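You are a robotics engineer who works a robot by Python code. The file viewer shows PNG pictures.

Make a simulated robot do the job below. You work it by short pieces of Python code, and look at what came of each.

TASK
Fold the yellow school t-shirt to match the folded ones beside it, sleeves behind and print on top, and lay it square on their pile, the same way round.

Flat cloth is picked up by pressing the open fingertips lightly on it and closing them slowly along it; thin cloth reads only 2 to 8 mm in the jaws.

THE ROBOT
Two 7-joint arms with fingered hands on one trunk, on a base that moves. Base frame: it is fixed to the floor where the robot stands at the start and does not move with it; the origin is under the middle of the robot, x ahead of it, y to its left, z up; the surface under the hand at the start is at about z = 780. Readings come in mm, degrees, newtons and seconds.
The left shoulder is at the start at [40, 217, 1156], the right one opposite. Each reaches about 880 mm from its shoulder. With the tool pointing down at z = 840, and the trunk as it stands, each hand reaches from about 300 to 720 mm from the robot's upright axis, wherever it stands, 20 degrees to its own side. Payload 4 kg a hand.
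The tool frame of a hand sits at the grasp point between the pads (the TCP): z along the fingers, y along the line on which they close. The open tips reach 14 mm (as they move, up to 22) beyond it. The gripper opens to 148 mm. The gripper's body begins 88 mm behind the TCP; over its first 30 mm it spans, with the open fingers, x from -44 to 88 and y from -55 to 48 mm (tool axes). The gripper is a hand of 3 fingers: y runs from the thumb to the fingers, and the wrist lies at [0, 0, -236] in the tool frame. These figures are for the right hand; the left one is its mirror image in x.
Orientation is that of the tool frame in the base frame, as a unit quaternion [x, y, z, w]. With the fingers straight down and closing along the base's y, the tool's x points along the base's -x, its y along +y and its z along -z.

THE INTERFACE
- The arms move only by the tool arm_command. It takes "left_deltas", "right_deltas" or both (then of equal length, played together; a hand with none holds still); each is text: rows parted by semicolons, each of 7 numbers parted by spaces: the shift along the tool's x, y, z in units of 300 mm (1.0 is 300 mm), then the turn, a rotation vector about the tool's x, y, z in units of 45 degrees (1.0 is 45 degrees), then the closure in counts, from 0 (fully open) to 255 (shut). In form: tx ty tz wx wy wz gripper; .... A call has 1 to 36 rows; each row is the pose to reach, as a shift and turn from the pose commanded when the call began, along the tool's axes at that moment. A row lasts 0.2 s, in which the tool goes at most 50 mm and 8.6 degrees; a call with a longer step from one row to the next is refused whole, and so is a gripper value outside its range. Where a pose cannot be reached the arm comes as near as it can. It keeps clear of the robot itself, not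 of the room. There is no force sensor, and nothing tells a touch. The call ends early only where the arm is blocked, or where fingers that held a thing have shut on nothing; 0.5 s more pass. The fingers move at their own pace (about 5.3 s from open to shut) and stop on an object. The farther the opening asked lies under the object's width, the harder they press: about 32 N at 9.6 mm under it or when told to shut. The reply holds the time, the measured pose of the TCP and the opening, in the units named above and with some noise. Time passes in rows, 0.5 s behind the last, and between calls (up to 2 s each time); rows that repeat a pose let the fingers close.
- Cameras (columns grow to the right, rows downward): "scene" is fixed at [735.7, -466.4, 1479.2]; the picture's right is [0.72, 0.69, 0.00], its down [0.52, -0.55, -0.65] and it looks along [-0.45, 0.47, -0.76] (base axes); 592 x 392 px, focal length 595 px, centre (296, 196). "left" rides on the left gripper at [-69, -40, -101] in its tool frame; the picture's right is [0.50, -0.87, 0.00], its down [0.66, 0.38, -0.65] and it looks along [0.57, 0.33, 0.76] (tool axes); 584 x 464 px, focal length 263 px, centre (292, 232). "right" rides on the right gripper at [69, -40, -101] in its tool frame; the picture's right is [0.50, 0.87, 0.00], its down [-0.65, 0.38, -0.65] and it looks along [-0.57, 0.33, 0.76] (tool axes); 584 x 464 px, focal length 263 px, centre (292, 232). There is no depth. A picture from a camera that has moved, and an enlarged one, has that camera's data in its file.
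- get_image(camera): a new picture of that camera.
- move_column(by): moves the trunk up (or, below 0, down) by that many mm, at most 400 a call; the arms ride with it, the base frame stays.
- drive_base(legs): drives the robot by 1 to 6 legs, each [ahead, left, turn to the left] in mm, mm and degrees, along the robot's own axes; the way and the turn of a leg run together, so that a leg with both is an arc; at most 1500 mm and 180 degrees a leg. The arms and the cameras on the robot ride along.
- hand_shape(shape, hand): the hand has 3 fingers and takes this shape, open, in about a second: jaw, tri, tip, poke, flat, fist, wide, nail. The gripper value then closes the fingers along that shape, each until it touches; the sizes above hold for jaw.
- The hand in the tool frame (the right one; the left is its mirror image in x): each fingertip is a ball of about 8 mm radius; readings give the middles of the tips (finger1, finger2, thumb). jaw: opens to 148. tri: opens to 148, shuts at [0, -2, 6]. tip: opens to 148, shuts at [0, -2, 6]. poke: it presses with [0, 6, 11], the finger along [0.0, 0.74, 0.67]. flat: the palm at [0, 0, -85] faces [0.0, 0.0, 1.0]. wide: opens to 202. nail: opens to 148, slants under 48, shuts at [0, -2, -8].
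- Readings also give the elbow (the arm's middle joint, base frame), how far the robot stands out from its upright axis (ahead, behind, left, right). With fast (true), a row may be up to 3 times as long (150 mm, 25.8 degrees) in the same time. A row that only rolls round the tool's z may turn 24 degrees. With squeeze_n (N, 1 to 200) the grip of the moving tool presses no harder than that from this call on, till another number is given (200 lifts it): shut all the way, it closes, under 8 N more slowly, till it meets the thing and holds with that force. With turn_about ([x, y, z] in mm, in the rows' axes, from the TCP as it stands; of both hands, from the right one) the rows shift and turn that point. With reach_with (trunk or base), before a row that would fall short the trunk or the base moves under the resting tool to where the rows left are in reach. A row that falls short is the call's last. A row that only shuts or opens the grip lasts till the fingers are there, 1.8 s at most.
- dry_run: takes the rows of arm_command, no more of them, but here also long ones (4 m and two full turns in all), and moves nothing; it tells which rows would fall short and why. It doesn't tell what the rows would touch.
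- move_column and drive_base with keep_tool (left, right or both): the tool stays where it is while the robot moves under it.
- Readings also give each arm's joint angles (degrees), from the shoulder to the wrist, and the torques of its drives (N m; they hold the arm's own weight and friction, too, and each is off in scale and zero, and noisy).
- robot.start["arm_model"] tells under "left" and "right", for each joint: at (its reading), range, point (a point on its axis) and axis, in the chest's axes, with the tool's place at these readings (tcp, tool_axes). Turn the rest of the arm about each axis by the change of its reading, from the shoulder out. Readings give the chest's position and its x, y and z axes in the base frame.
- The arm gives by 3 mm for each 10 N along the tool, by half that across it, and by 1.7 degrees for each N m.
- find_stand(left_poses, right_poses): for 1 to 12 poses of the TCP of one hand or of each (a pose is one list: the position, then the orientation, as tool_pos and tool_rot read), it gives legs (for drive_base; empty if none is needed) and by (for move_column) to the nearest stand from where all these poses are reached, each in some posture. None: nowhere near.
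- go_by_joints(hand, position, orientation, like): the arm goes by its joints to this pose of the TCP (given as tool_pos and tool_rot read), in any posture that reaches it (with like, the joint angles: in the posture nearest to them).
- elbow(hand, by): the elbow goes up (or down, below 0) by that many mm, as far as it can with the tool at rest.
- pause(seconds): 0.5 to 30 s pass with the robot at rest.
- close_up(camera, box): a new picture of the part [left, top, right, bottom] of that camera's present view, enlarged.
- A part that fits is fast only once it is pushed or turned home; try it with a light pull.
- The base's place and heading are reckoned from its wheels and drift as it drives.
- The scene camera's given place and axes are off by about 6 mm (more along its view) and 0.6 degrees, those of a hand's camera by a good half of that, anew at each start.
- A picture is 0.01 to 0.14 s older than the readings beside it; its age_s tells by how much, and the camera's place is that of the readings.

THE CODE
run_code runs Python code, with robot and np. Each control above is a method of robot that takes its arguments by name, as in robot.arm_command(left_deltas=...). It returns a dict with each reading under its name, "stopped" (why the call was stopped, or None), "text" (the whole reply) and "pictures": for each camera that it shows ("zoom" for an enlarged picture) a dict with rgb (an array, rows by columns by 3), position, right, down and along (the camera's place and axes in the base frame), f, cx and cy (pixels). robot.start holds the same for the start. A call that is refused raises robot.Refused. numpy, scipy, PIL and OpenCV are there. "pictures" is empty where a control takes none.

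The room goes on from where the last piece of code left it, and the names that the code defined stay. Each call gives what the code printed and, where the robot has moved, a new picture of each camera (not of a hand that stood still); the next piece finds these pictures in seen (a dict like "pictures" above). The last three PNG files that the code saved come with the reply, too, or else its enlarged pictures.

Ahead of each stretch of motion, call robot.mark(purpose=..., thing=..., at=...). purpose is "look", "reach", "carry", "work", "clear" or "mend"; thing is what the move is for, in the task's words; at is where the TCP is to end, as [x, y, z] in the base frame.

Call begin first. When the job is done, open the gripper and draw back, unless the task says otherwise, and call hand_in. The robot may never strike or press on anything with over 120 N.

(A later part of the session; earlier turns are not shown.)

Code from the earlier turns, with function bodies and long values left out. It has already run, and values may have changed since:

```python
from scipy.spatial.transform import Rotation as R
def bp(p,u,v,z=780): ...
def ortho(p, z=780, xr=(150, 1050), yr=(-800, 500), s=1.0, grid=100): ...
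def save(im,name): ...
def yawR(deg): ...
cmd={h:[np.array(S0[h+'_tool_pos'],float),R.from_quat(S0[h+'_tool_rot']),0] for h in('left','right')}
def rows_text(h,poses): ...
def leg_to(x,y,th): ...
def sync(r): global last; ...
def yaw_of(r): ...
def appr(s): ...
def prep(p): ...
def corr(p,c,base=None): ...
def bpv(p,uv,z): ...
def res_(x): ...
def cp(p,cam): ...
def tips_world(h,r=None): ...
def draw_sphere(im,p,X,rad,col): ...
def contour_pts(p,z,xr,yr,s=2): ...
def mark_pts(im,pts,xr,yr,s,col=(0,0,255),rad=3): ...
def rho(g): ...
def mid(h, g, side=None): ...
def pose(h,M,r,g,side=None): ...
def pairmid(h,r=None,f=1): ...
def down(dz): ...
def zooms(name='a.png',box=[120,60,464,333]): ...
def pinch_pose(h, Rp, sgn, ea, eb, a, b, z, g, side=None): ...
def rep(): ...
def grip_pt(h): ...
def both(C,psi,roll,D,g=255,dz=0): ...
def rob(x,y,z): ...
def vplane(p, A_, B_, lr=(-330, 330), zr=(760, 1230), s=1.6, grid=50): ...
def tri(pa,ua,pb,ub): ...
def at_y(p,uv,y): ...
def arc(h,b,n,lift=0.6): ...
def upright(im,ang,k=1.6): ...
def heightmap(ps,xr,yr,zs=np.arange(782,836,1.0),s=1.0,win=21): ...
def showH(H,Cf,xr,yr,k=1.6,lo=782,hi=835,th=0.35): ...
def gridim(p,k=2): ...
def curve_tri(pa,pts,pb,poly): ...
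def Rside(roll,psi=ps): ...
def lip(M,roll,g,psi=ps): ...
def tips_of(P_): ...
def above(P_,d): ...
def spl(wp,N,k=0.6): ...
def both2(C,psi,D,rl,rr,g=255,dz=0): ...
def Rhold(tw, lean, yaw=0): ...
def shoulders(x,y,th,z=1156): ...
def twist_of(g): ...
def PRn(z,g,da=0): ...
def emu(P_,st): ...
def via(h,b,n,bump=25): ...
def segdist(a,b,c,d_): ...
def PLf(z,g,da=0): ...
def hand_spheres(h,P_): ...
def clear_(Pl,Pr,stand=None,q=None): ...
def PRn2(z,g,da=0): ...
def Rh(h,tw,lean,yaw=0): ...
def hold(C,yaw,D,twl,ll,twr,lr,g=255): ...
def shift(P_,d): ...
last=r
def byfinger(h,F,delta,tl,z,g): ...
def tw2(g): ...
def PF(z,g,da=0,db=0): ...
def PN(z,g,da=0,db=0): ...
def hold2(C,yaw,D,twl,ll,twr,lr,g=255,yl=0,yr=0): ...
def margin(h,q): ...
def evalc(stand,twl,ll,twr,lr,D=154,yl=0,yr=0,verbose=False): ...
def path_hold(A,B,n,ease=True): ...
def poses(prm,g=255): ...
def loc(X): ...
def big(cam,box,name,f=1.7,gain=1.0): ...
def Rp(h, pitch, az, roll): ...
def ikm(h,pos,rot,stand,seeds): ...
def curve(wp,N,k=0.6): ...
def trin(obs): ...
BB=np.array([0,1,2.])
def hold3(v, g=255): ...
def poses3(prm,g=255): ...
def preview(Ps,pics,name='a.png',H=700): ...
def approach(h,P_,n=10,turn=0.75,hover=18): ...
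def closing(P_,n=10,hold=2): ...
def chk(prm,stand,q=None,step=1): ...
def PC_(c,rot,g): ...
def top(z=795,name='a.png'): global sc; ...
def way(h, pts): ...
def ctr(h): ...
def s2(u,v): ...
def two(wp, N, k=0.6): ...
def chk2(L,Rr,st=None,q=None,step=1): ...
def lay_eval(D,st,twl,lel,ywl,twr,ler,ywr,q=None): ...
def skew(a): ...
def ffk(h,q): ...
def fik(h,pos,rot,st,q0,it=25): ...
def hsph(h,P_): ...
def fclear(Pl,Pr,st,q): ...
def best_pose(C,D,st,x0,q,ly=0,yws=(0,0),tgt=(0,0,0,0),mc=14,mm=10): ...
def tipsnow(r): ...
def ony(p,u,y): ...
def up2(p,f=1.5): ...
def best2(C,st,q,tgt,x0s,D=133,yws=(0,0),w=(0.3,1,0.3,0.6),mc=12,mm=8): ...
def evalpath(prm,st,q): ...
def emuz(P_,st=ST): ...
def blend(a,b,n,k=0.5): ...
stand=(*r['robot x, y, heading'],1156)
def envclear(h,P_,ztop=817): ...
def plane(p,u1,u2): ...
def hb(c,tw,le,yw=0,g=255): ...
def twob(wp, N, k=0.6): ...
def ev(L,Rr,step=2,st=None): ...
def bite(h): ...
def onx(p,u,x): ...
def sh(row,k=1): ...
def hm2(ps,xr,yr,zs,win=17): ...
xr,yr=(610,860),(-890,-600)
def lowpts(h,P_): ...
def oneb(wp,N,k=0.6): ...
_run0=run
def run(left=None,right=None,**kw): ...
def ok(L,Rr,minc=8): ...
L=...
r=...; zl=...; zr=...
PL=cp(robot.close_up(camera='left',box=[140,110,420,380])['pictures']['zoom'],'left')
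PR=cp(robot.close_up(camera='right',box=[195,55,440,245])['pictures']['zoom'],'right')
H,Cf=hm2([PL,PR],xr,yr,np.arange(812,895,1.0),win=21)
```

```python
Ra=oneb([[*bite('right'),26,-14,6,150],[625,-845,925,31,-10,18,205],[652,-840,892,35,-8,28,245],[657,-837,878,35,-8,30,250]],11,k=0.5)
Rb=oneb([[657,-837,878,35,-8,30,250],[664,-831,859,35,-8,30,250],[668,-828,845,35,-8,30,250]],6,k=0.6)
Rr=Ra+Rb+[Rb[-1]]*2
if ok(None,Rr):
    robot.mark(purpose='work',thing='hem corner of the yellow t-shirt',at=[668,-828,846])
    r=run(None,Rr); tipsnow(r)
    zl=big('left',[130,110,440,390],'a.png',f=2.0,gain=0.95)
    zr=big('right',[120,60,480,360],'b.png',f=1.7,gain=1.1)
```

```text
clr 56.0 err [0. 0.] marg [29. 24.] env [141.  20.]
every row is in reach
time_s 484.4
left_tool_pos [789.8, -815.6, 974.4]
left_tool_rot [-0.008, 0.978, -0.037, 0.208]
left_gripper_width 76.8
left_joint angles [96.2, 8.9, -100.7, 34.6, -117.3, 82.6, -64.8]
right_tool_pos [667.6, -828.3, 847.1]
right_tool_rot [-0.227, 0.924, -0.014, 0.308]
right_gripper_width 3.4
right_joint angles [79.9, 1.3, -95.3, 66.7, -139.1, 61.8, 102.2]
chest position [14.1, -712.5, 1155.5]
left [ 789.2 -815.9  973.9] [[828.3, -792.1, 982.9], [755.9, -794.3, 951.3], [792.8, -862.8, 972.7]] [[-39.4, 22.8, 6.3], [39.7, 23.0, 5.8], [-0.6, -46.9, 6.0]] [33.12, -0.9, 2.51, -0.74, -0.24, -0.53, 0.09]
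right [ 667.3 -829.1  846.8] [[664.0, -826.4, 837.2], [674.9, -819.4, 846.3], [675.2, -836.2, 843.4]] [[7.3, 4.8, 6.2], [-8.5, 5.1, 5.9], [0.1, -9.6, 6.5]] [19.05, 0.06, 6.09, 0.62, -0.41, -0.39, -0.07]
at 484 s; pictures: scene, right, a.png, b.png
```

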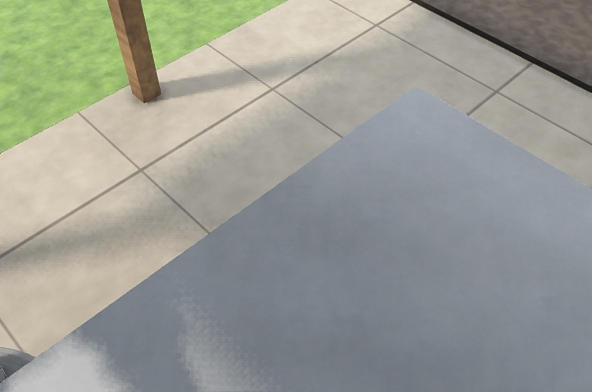

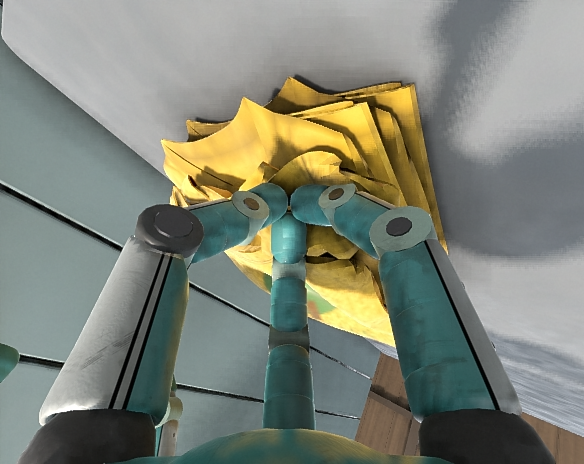

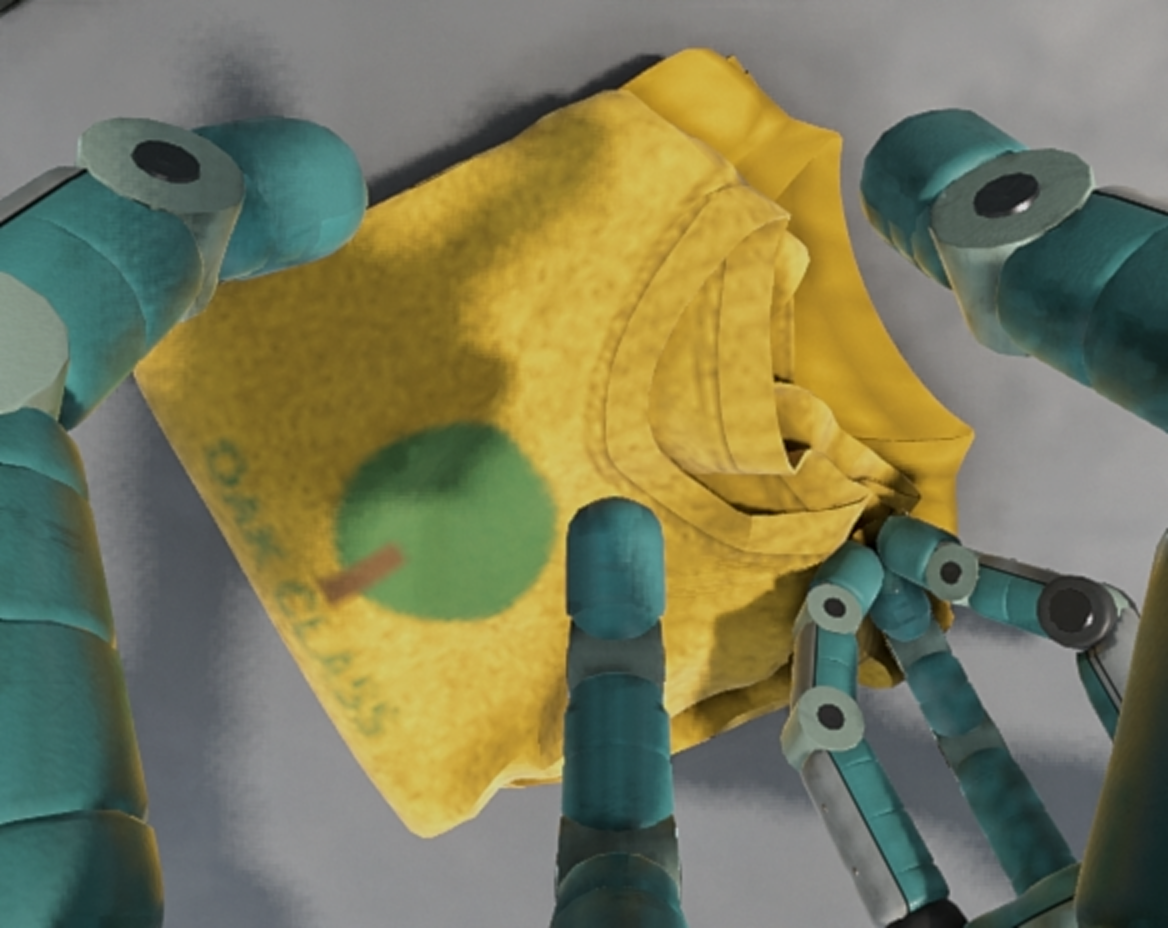

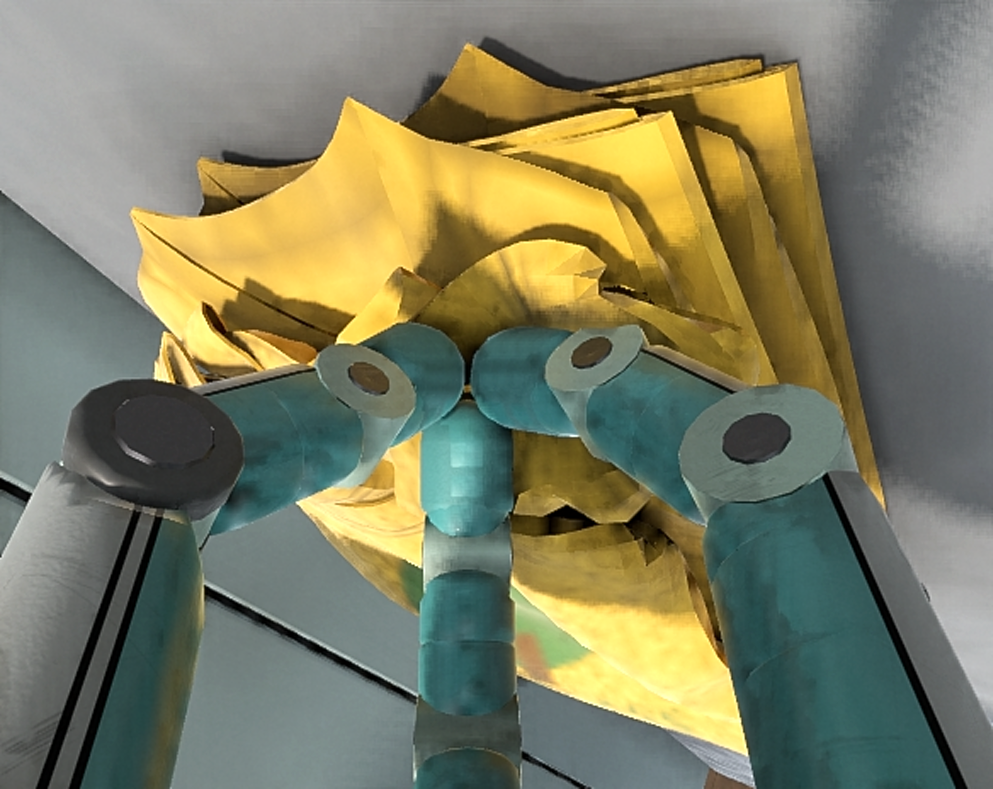

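```python
Rr=oneb([[*bite('right'),35,-8,30,250],[666,-830,868,35,-9,30,250],[668,-805,895,36,-14,30,250],[676,-752,892,38,-20,30,250]],9,k=0.5)
if ok(None,Rr):
    robot.mark(purpose='work',thing='top layer of the yellow t-shirt',at=[676,-752,892])
    r=run(None,Rr)
    zl=big('left',[130,110,440,390],'a.png',f=2.0,gain=0.95)
    save(up2(cp(robot.get_image(camera='right')['pictures']['right'],'right'),2),'b.png')
```

```text
clr 39.0 err [0. 0.] marg [29. 21.] env [141.  28.]
every row is in reach
time_s 486.8
left_tool_pos [790.0, -815.4, 974.3]
left_tool_rot [-0.008, 0.978, -0.037, 0.208]
left_gripper_width 76.8
left_joint angles [96.2, 8.9, -100.7, 34.6, -117.3, 82.6, -64.7]
right_tool_pos [675.6, -752.9, 894.0]
right_tool_rot [-0.187, 0.915, 0.076, 0.35]
right_gripper_width 3.4
right_joint angles [79.0, -2.8, -87.9, 66.8, -139.2, 59.5, 108.5]
chest position [14.2, -712.2, 1155.5]
at 487 s; pictures: scene, right, a.png, b.png
```

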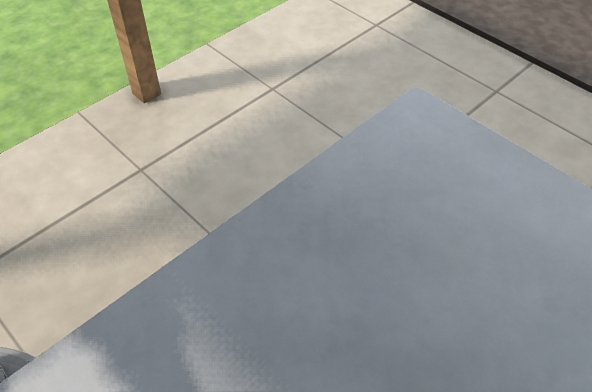

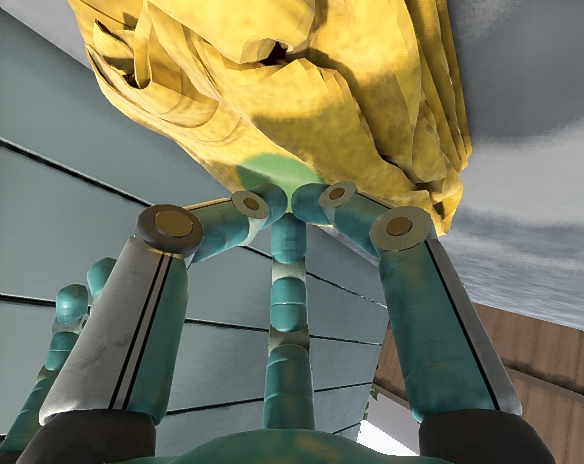

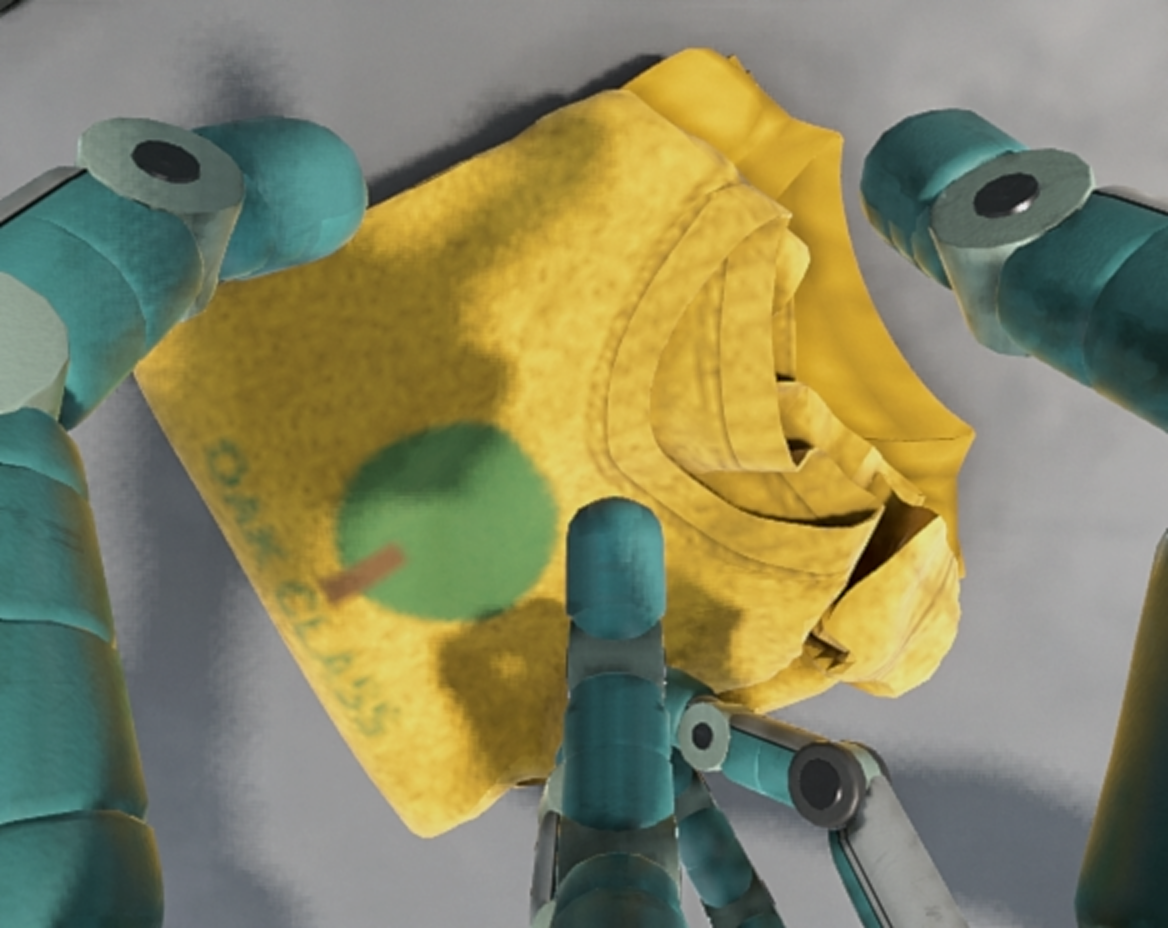

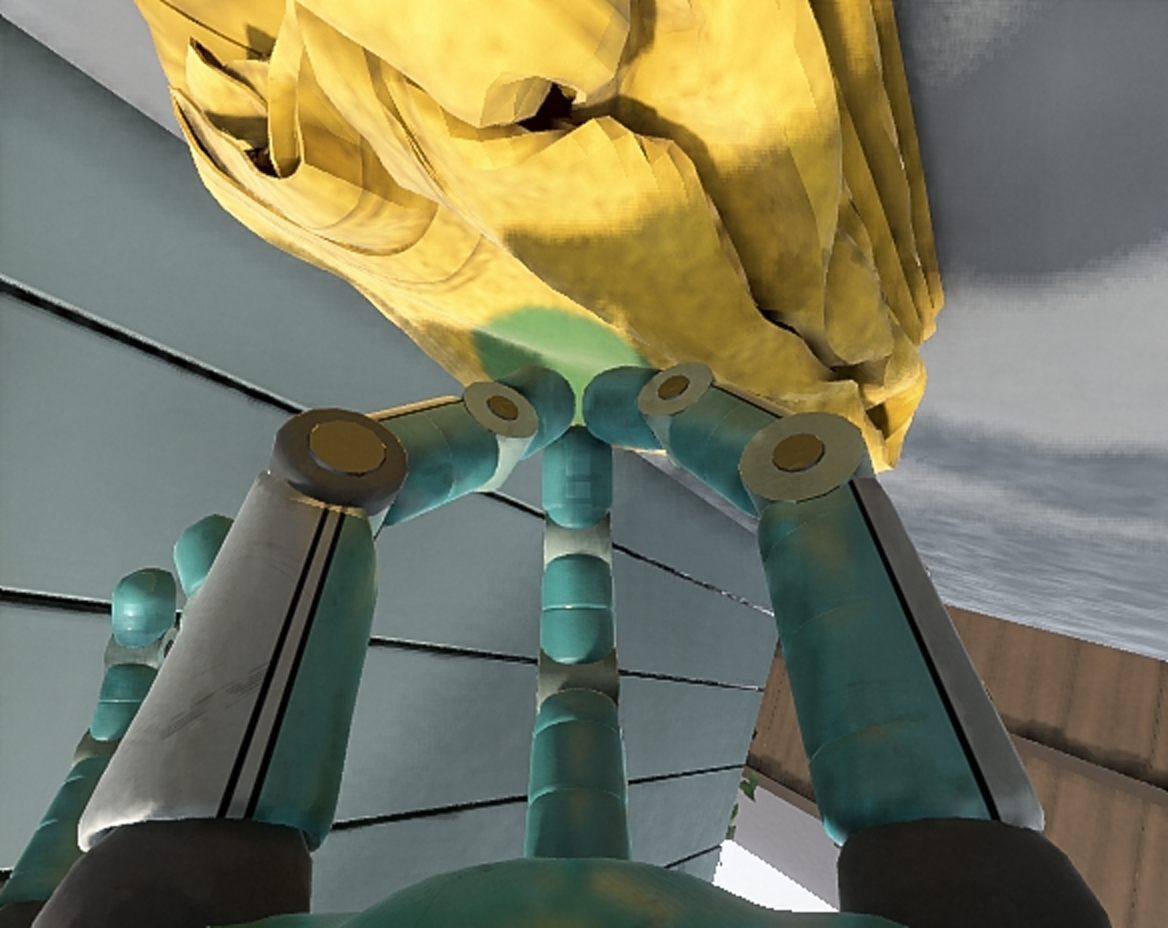

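```python
def lowtip(tip,tw,le,yw,g,idx=None):
    P_=hb([0,0,0],tw,le,yw,g); T=tips_of(P_); i=np.argmin(T[:,2]) if idx is None else idx
    P_[0]=P_[0]+np.array(tip,float)-T[i]; return P_
qn={'left':np.array(last['left_joint angles']),'right':np.array(last['right_joint angles'])}
for tw,le,yw,g in((45,-15,42,160),(50,-15,42,160),(50,-25,48,160),(45,-25,52,150),(55,-10,36,165)):
    PRp=lowtip([657,-820,838],tw,le,yw,g)
    print((tw,le,yw,g),tips_of(PRp).round().tolist(),'env',envclear('right',PRp))
    for ltw,lle,lyw,lx in((30,20,5,775),(33,28,0,775),(30,20,5,790),(25,25,-10,765)):
        o_=[]
        for y in(-730,-762):
            PLp=hb([lx,y,849],ltw,lle,lyw,250); c,o=fclear(PLp,PRp,stand,qn); o_.append((round(c),round(o['lefte']),round(o['righte']),round(margin('left',o['left']).min()),round(margin('right',o['right']).min())))
        print('   ',(ltw,lle,lyw,lx),o_)
```

```text
(45, -15, 42, 160) [[657.0, -820.0, 838.0], [689.0, -789.0, 880.0], [698.0, -849.0, 873.0]] env (20, 55)
    (30, 20, 5, 775) [(39, 0, 0, 35, 14), (17, 0, 0, 35, 14)]
    (33, 28, 0, 775) [(45, 0, 0, 33, 14), (19, 0, 0, 31, 14)]
    (30, 20, 5, 790) [(49, 0, 0, 38, 14), (28, 0, 0, 38, 14)]
    (25, 25, -10, 765) [(38, 0, 0, 46, 14), (23, 0, 0, 45, 14)]
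(50, -15, 42, 160) [[657.0, -820.0, 838.0], [686.0, -790.0, 883.0], [695.0, -850.0, 876.0]] env (19, 54)
    (30, 20, 5, 775) [(43, 0, 0, 35, 3), (22, 0, 0, 35, 3)]
    (33, 28, 0, 775) [(49, 0, 0, 33, 3), (24, 0, 0, 31, 3)]
    (30, 20, 5, 790) [(53, 0, 0, 38, 3), (33, 0, 0, 38, 3)]
    (25, 25, -10, 765) [(40, 0, 0, 46, 3), (27, 0, 0, 45, 3)]
(50, -25, 48, 160) [[657.0, -820.0, 838.0], [683.0, -792.0, 886.0], [695.0, -851.0, 874.0]] env (17, 52)
    (30, 20, 5, 775) [(53, 0, 0, 35, 7), (29, 0, 0, 35, 7)]
    (33, 28, 0, 775) [(55, 0, 0, 33, 7), (32, 0, 0, 31, 7)]
    (30, 20, 5, 790) [(62, 0, 0, 38, 7), (39, 0, 0, 38, 7)]
    (25, 25, -10, 765) [(43, 0, 0, 46, 7), (34, 0, 0, 45, 7)]
(45, -25, 52, 150) [[657.0, -820.0, 838.0], [686.0, -785.0, 886.0], [704.0, -848.0, 876.0]] env (19, 54)
    (30, 20, 5, 775) [(46, 0, 0, 35, 20), (22, 0, 0, 35, 20)]
    (33, 28, 0, 775) [(49, 0, 0, 33, 20), (25, 0, 0, 31, 20)]
    (30, 20, 5, 790) [(55, 0, 0, 38, 20), (33, 0, 0, 38, 20)]
    (25, 25, -10, 765) [(37, 0, 0, 46, 20), (30, 0, 0, 45, 20)]
(55, -10, 36, 165) [[657.0, -820.0, 838.0], [685.0, -793.0, 883.0], [688.0, -851.0, 877.0]] env (17, 51)
    (30, 20, 5, 775) [(45, 0, 18, 35, 0), (25, 0, 18, 35, 0)]
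    (33, 28, 0, 775) [(50, 0, 18, 33, 0), (26, 0, 18, 31, 0)]
    (30, 20, 5, 790) [(56, 0, 18, 38, 0), (37, 0, 18, 38, 0)]
    (25, 25, -10, 765) [(43, 0, 18, 46, 0), (30, 0, 18, 45, 0)]
at 487 s; pictures: none, as the robot has not moved
```

```python
def tippath(wp,N,idx,k=0.6):
    c=curve(np.array(wp,float),N,k); return [lowtip(v[:3],*v[3:7],idx=idx) for v in c]
P1_=lowtip([658,-817,837],45,-25,52,150); ir=int(np.argmin(tips_of(P1_)[:,2])); t0_=tips_of(cmd['right'])[ir]; print(ir,t0_.round())
Rr=tippath([[*t0_,38,-20,30,250],[662,-790,888,42,-23,42,195],[658,-817,880,45,-25,52,150]],11,ir,k=0.5)+tippath([[658,-817,880,45,-25,52,150],[658,-817,837,45,-25,52,150]],6,ir,k=0.5)
La=oneb([[*bite('left'),24,4,0,120],[786,-762,950,28,15,1,180],[779,-730,905,32,23,3,238],[778,-728,880,33,25,3,250]],15,k=0.5)
Lb=oneb([[778,-728,880,33,25,3,250],[778,-728,849,33,25,3,250]],4,k=0.5)
Lc=oneb([[778,-728,849,33,25,3,250],[778,-758,849,33,25,3,250]],6,k=0.7)
L=La+Lb+Lc; Rr=Rr+[Rr[-1]]*(len(L)-len(Rr))
if ok(L,Rr):
    robot.mark(purpose='work',thing='top layer of the yellow t-shirt',at=[778,-758,850])
    r=run(L,Rr); tipsnow(r)
    pl=cp(robot.get_image(camera='left')['pictures']['left'],'left'); pr=cp(robot.get_image(camera='right')['pictures']['right'],'right')
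    save(up2(pl,2),'a.png'); save(up2(pr,2),'b.png')
```

```text
0 [ 671. -750.  883.]
clr 24.0 err [0. 0.] marg [30. 20.] env [21. 18.]
every row is in reach
time_s 492.5
left_tool_pos [776.2, -756.6, 851.7]
left_tool_rot [-0.087, 0.934, -0.214, 0.273]
left_gripper_width 3.0
left_joint angles [77.4, 34.9, -89.5, 72.6, -135.6, 52.6, -23.3]
right_tool_pos [679.8, -815.4, 870.0]
right_tool_rot [-0.321, 0.847, 0.017, 0.422]
right_gripper_width 60.0
right_joint angles [75.9, 7.2, -91.0, 73.2, -143.7, 45.8, 98.4]
chest position [13.7, -711.5, 1152.5]
left [ 777.  -758.2  851. ] [[786.2, -752.4, 848.8], [772.0, -756.1, 840.9], [779.3, -767.7, 851.1]] [[-8.1, 4.6, 6.2], [8.5, 5.5, 5.7], [0.8, -9.8, 6.1]] [27.14, -0.66, 3.8, 1.82, -0.26, -0.76, 0.15]
right [ 679.1 -816.4  869.5] [[657.7, -817.1, 836.7], [687.9, -781.1, 885.7], [705.3, -844.1, 875.0]] [[34.8, 19.1, 5.3], [-33.1, 18.9, 5.9], [0.4, -38.2, 6.1]] [19.2, 0.39, 6.31, 1.4, -0.3, -0.46, -0.06]
at 493 s; pictures: scene, right, left, a.png, b.png
```

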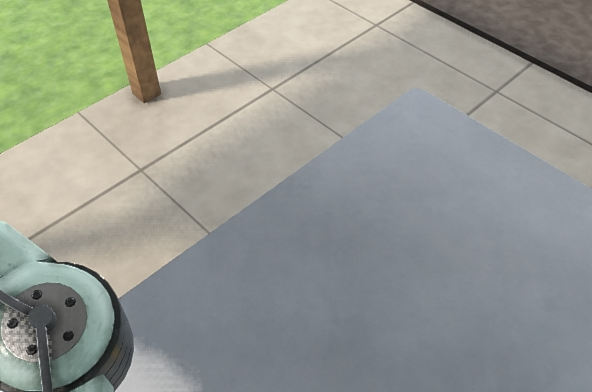

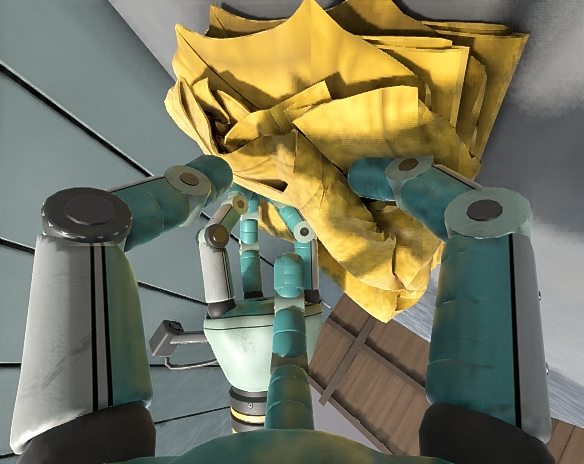

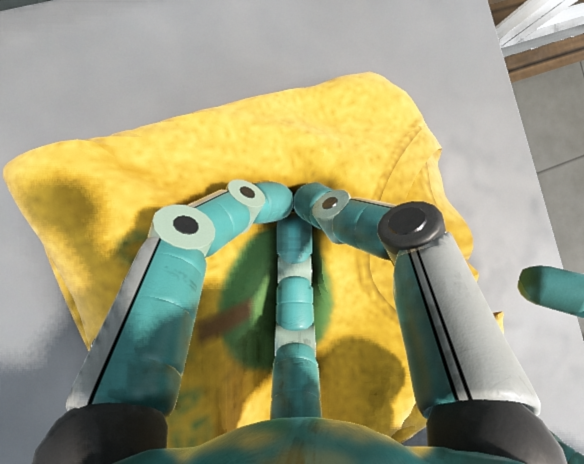

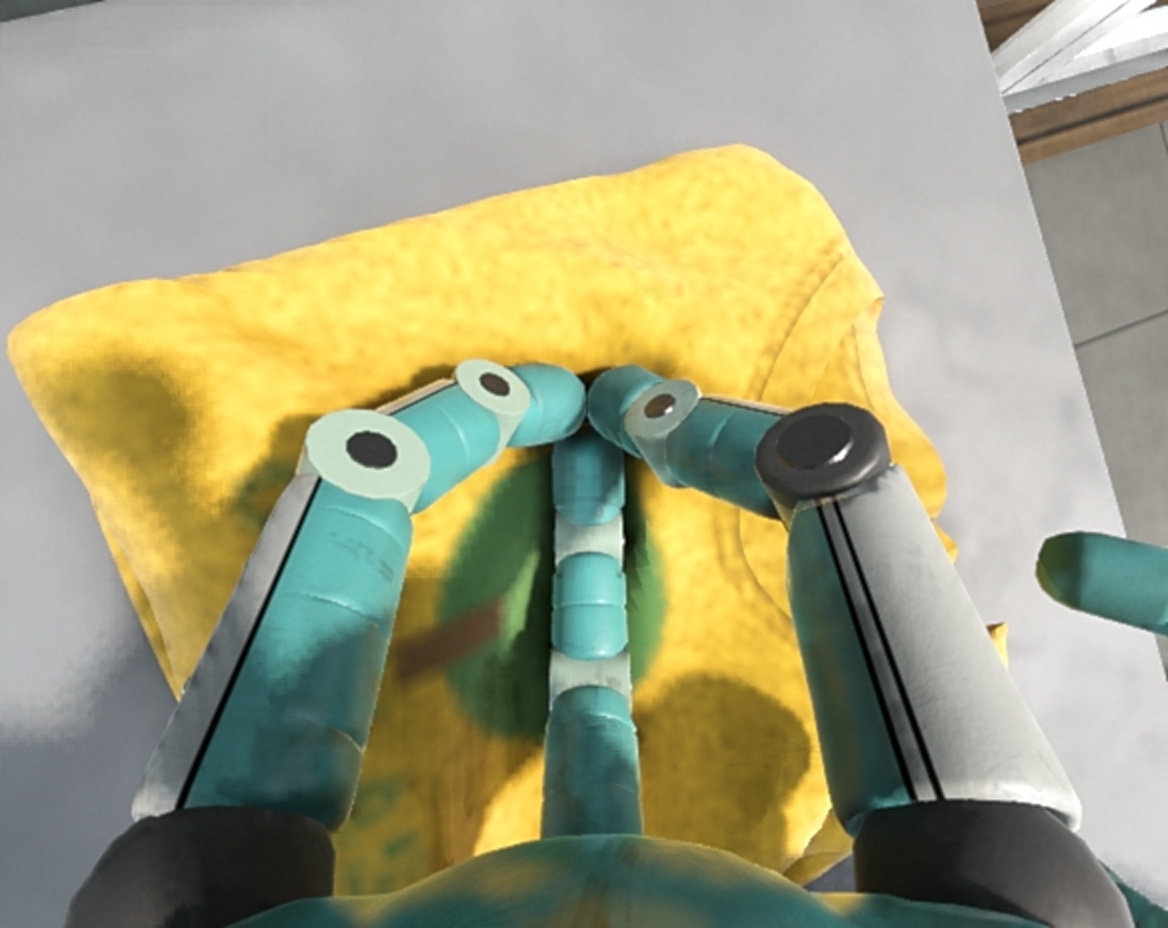

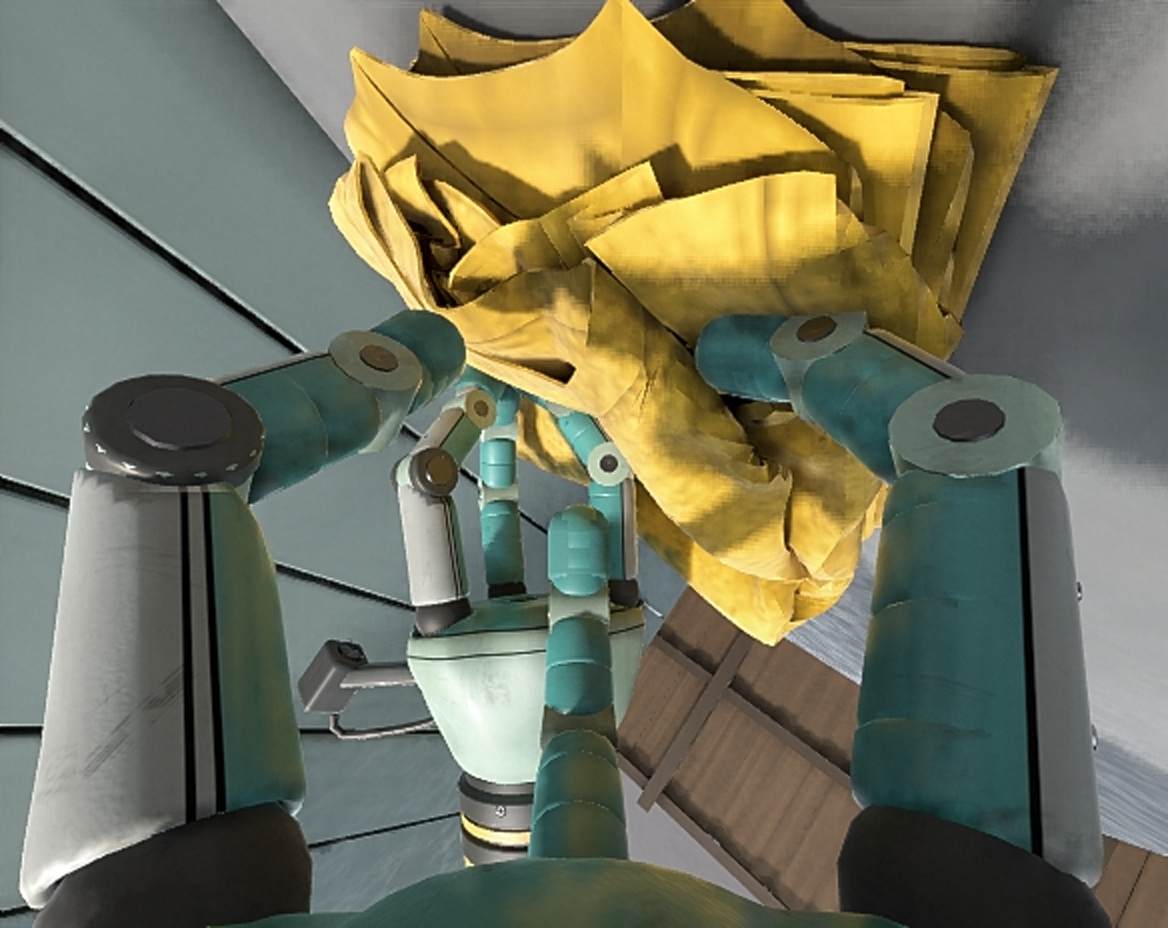

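```python
zr=big('right',[200,60,480,330],'a.png',f=2.0,gain=1.1)
save(ortho(pl,845,(600,890),(-910,-590),3,25),'b.png')
print(pl['position'].round(),pr['position'].round())
print('far tip',trin([(pl,(441,149)),(pr,(180,79))]))
```

```text
[ 778. -737.  977.] [ 601. -911.  895.]
far tip (array([ 777.2, -855.8,  835.6]), [0.4, 0.4])
at 493 s; pictures: a.png, b.png
```

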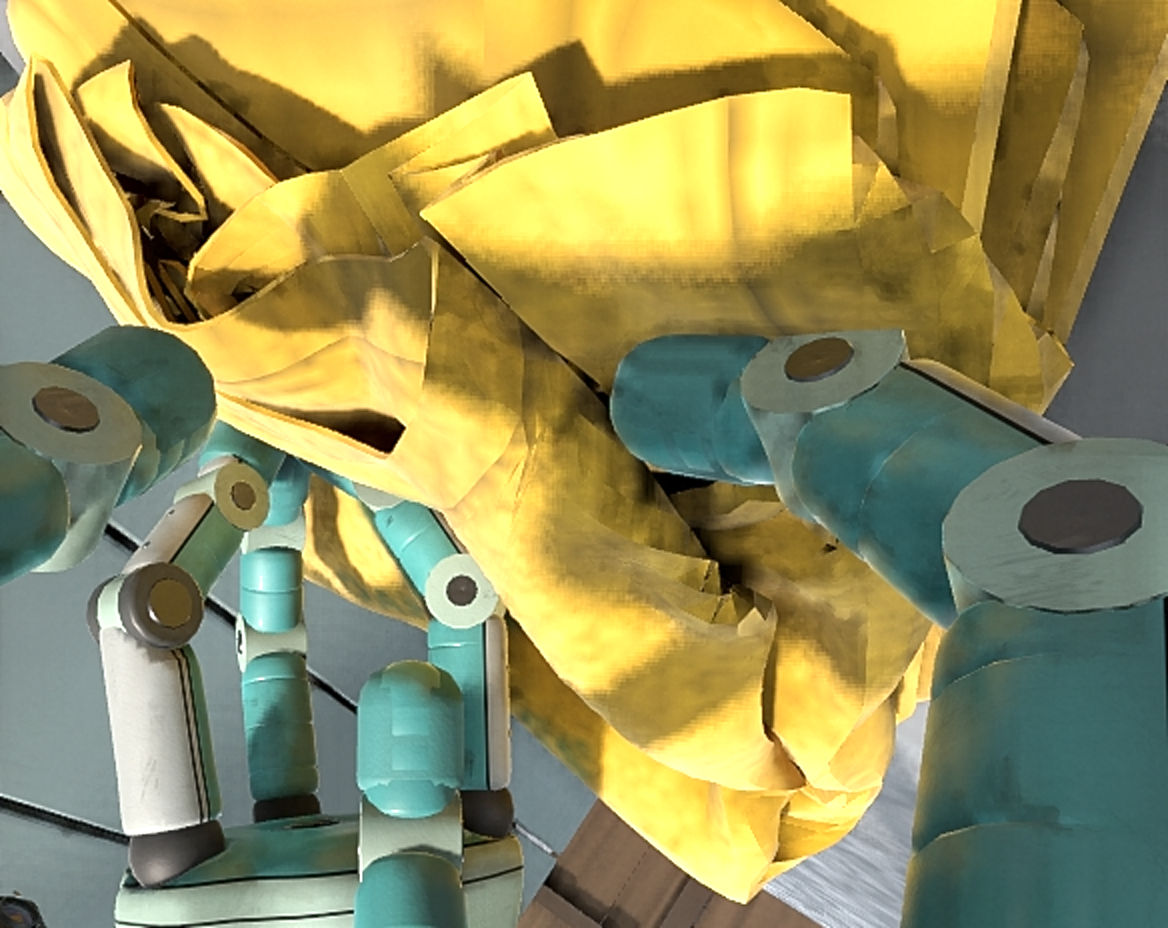

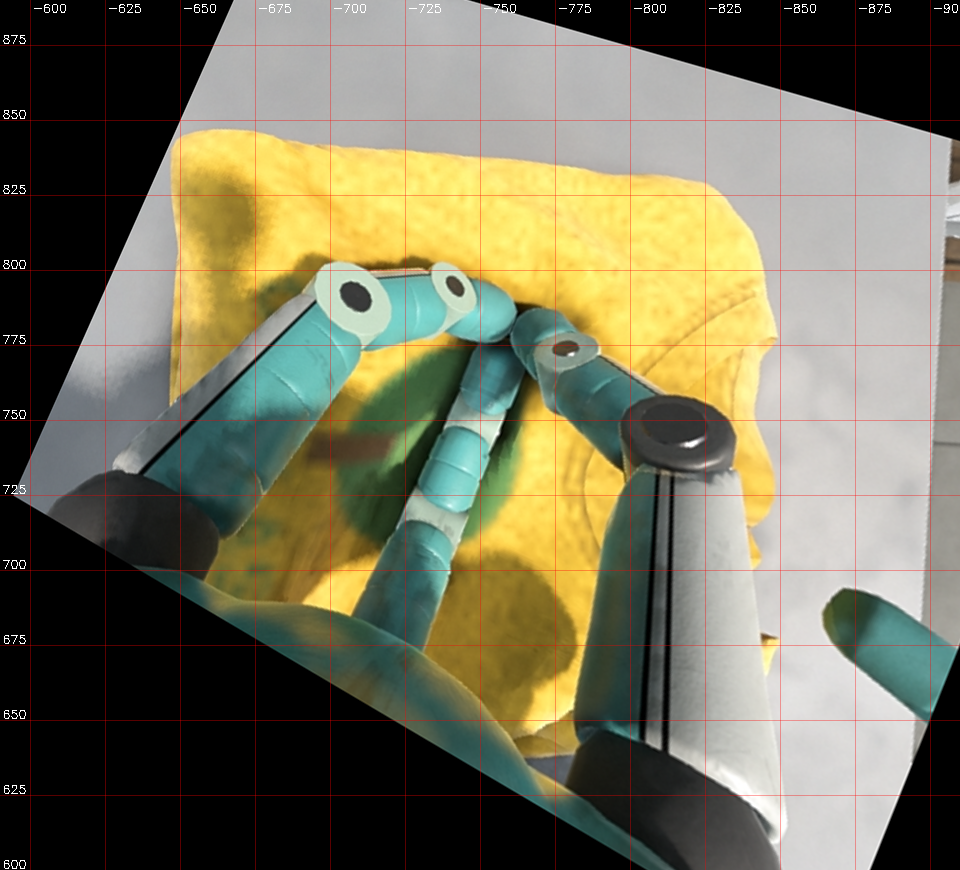

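```python
for nm,u in(('tip',(430,240)),('edge mid',(530,330)),('edge at finger',(610,400)),('edge',(690,520)),('corner',(735,600)),('kink',(445,508)),('rib mid',(480,380)),('bulge',(560,660)),('bulge2',(700,780))):
    print(nm,[bp(zr,*u,zz).round().tolist() for zz in(832,840,850,860,870)])
print(tips_of(cmd['right']).round(), ctr('right').round())
preview([cmd['right'],[cmd['right'][0],cmd['right'][1],250]],[zr],'a.png',H=900)
```

```text
tip [[699.0, -828.0, 832.0], [686.0, -839.0, 840.0], [671.0, -852.0, 850.0], [655.0, -865.0, 860.0], [640.0, -878.0, 870.0]]
edge mid [[686.0, -813.0, 832.0], [676.0, -825.0, 840.0], [662.0, -841.0, 850.0], [648.0, -856.0, 860.0], [635.0, -872.0, 870.0]]
edge at finger [[676.0, -800.0, 832.0], [666.0, -814.0, 840.0], [654.0, -832.0, 850.0], [643.0, -849.0, 860.0], [631.0, -867.0, 870.0]]
edge [[668.0, -769.0, 832.0], [660.0, -787.0, 840.0], [649.0, -809.0, 850.0], [638.0, -832.0, 860.0], [628.0, -855.0, 870.0]]
corner [[664.0, -740.0, 832.0], [656.0, -762.0, 840.0], [646.0, -789.0, 850.0], [636.0, -816.0, 860.0], [626.0, -843.0, 870.0]]
kink [[758.0, -715.0, 832.0], [738.0, -740.0, 840.0], [713.0, -771.0, 850.0], [688.0, -803.0, 860.0], [663.0, -834.0, 870.0]]
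rib mid [[706.0, -793.0, 832.0], [693.0, -808.0, 840.0], [676.0, -827.0, 850.0], [660.0, -846.0, 860.0], [643.0, -864.0, 870.0]]
bulge [[758.0, -604.0, 832.0], [738.0, -643.0, 840.0], [713.0, -692.0, 850.0], [688.0, -741.0, 860.0], [663.0, -790.0, 870.0]]
bulge2 [[714.0, -523.0, 832.0], [699.0, -573.0, 840.0], [682.0, -634.0, 850.0], [664.0, -696.0, 860.0], [646.0, -758.0, 870.0]]
[[ 658. -817.  837.]
 [ 687. -782.  885.]
 [ 705. -845.  875.]] [ 683. -815.  866.]
at 493 s; pictures: a.png
```

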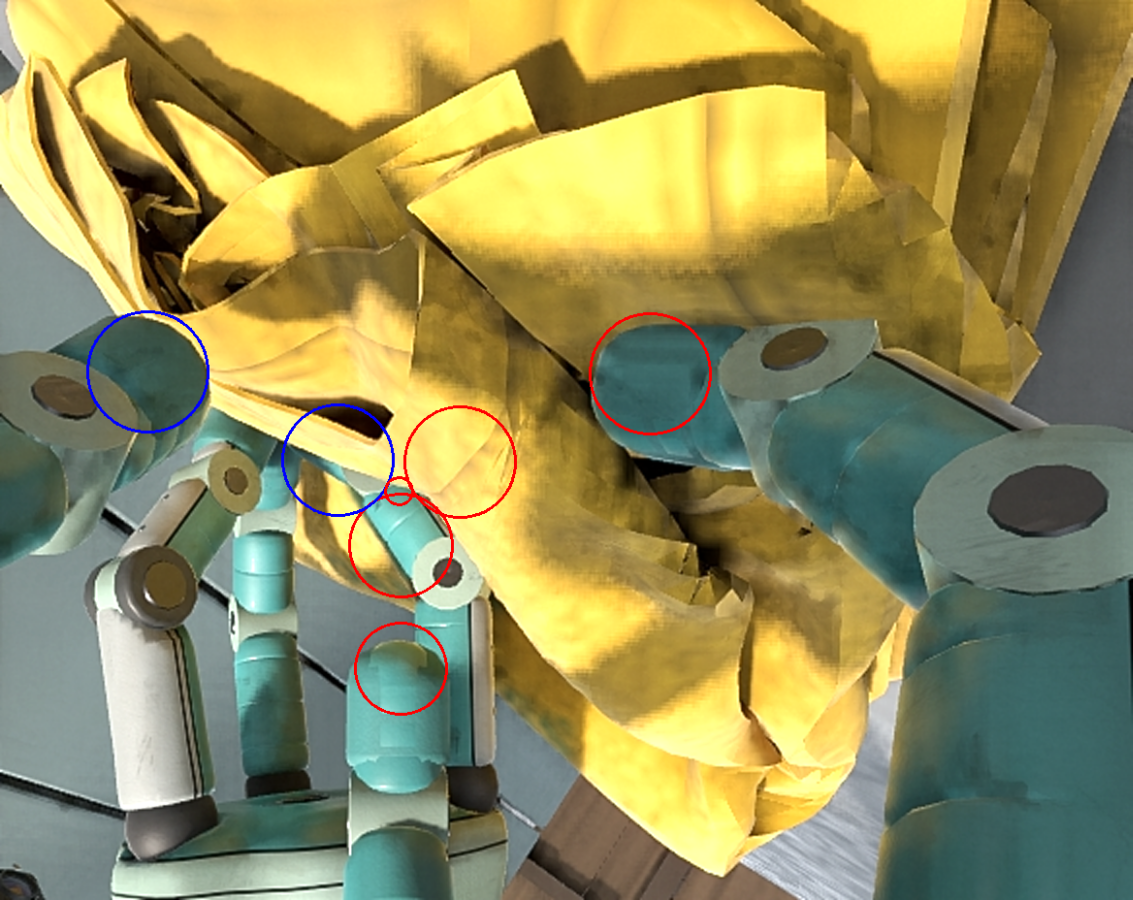

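```python
Rr=tippath([[658,-817,837,45,-25,52,150],[668,-812,838,45,-25,52,200],[679,-808,845,45,-25,52,255]],11,ir,k=1.0)
Rr+=[Rr[-1]]*2
c0=Rr[-1][0]+Rr[-1][1].apply(BB); print(c0.round(),tips_of(Rr[-1]).round(),[int(p[2]) for p in Rr])
Rr+=oneb([[*c0,45,-25,52,255],[c0[0]-2,c0[1]-4,c0[2]+18,45,-25,52,255],[c0[0]-4,c0[1]-16,c0[2]+30,45,-25,52,255]],5,k=0.5)
if ok(None,Rr):
    robot.mark(purpose='work',thing='near shoulder of the yellow t-shirt',at=[677,-824,884])
    r=run(None,Rr); tipsnow(r)
    zr=big('right',[140,20,480,360],'a.png',f=2.0,gain=1.1)
    zl=big('left',[300,180,584,464],'b.png',f=2.0,gain=1.0)
```

```text
[ 682. -808.  855.] [[ 679. -808.  845.]
 [ 686. -799.  858.]
 [ 691. -816.  855.]] [160, 170, 180, 190, 200, 209, 219, 228, 237, 246, 255, 255, 255]
clr 25.0 err [0. 0.] marg [29. 19.] env [21. 16.]
every row is in reach
time_s 496.9
left_tool_pos [775.8, -757.2, 851.4]
left_tool_rot [-0.086, 0.934, -0.215, 0.273]
left_gripper_width 2.7
left_joint angles [77.1, 34.8, -89.5, 72.5, -135.7, 52.3, -23.2]
right_tool_pos [677.6, -824.3, 887.0]
right_tool_rot [-0.322, 0.847, 0.017, 0.422]
right_gripper_width 18.6
right_joint angles [77.7, 8.8, -91.3, 75.3, -142.4, 46.4, 98.4]
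chest position [13.8, -711.8, 1155.2]
left [ 777.  -758.2  851. ] [[785.8, -753.0, 848.5], [771.6, -756.7, 840.6], [778.9, -768.3, 850.8]] [[-8.1, 4.6, 6.2], [8.5, 5.5, 5.7], [0.8, -9.8, 6.1]] [28.02, 0.71, 4.08, 1.37, -0.24, -0.68, 0.13]
right [ 677.1 -825.4  886.5] [[673.9, -825.4, 880.5], [680.0, -819.0, 891.2], [683.5, -831.3, 888.2]] [[6.9, 2.8, 1.2], [-6.9, 1.8, 0.6], [0.3, -9.1, 1.3]] [20.03, 1.27, 6.87, 1.39, -0.22, -0.39, -0.1]
at 497 s; pictures: scene, right, a.png, b.png
```

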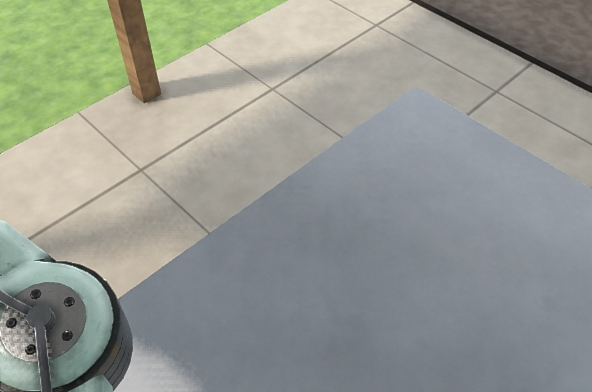

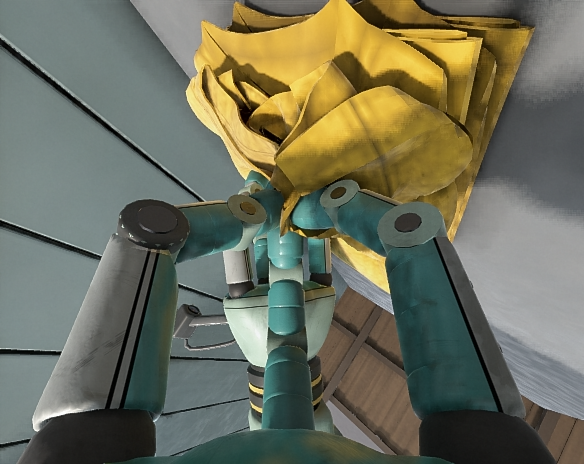

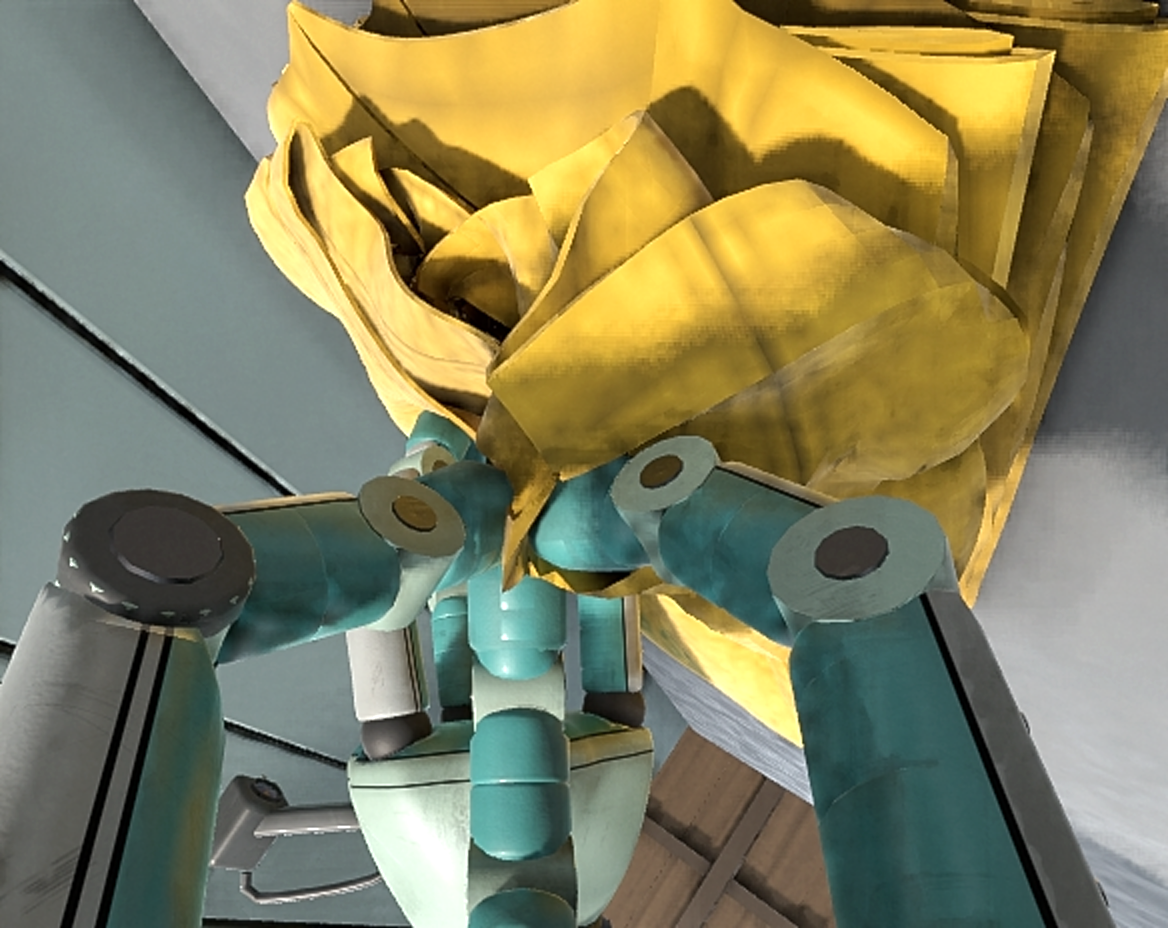

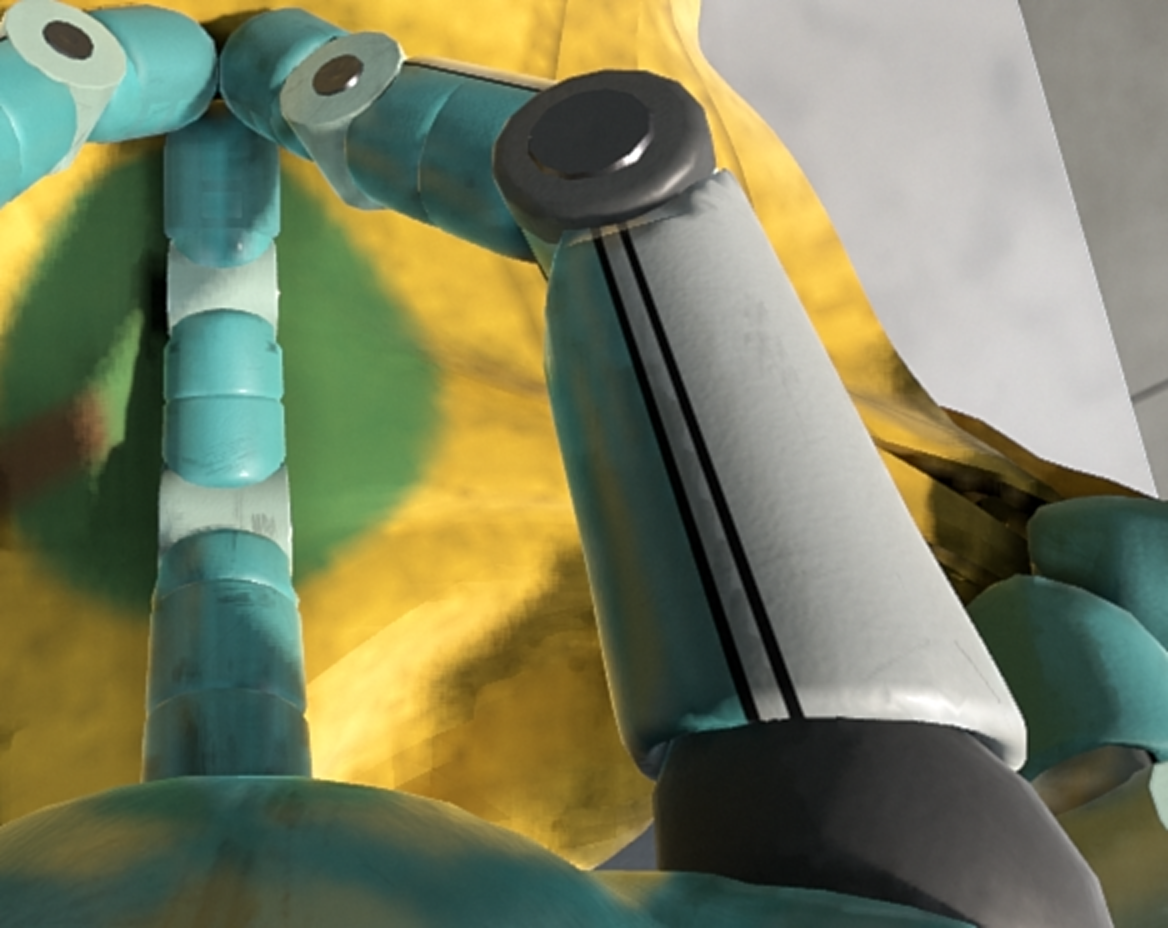

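```python
zr=big('right',[245,140,365,250],'a.png',f=2.0,gain=1.6)
for nm,u in(('flap corner',(274.5,159)),('flap edge',(300,194))):
    print(nm,[bp(cp(robot.get_image(camera='right')['pictures']['right'],'right'),*u,zz).round().tolist() for zz in(850,860,870,880)])
```

```text
flap corner [[736.0, -803.0, 850.0], [714.0, -822.0, 860.0], [692.0, -840.0, 870.0], [669.0, -859.0, 880.0]]
flap edge [[734.0, -760.0, 850.0], [713.0, -786.0, 860.0], [691.0, -812.0, 870.0], [669.0, -837.0, 880.0]]
at 497 s; pictures: a.png
```

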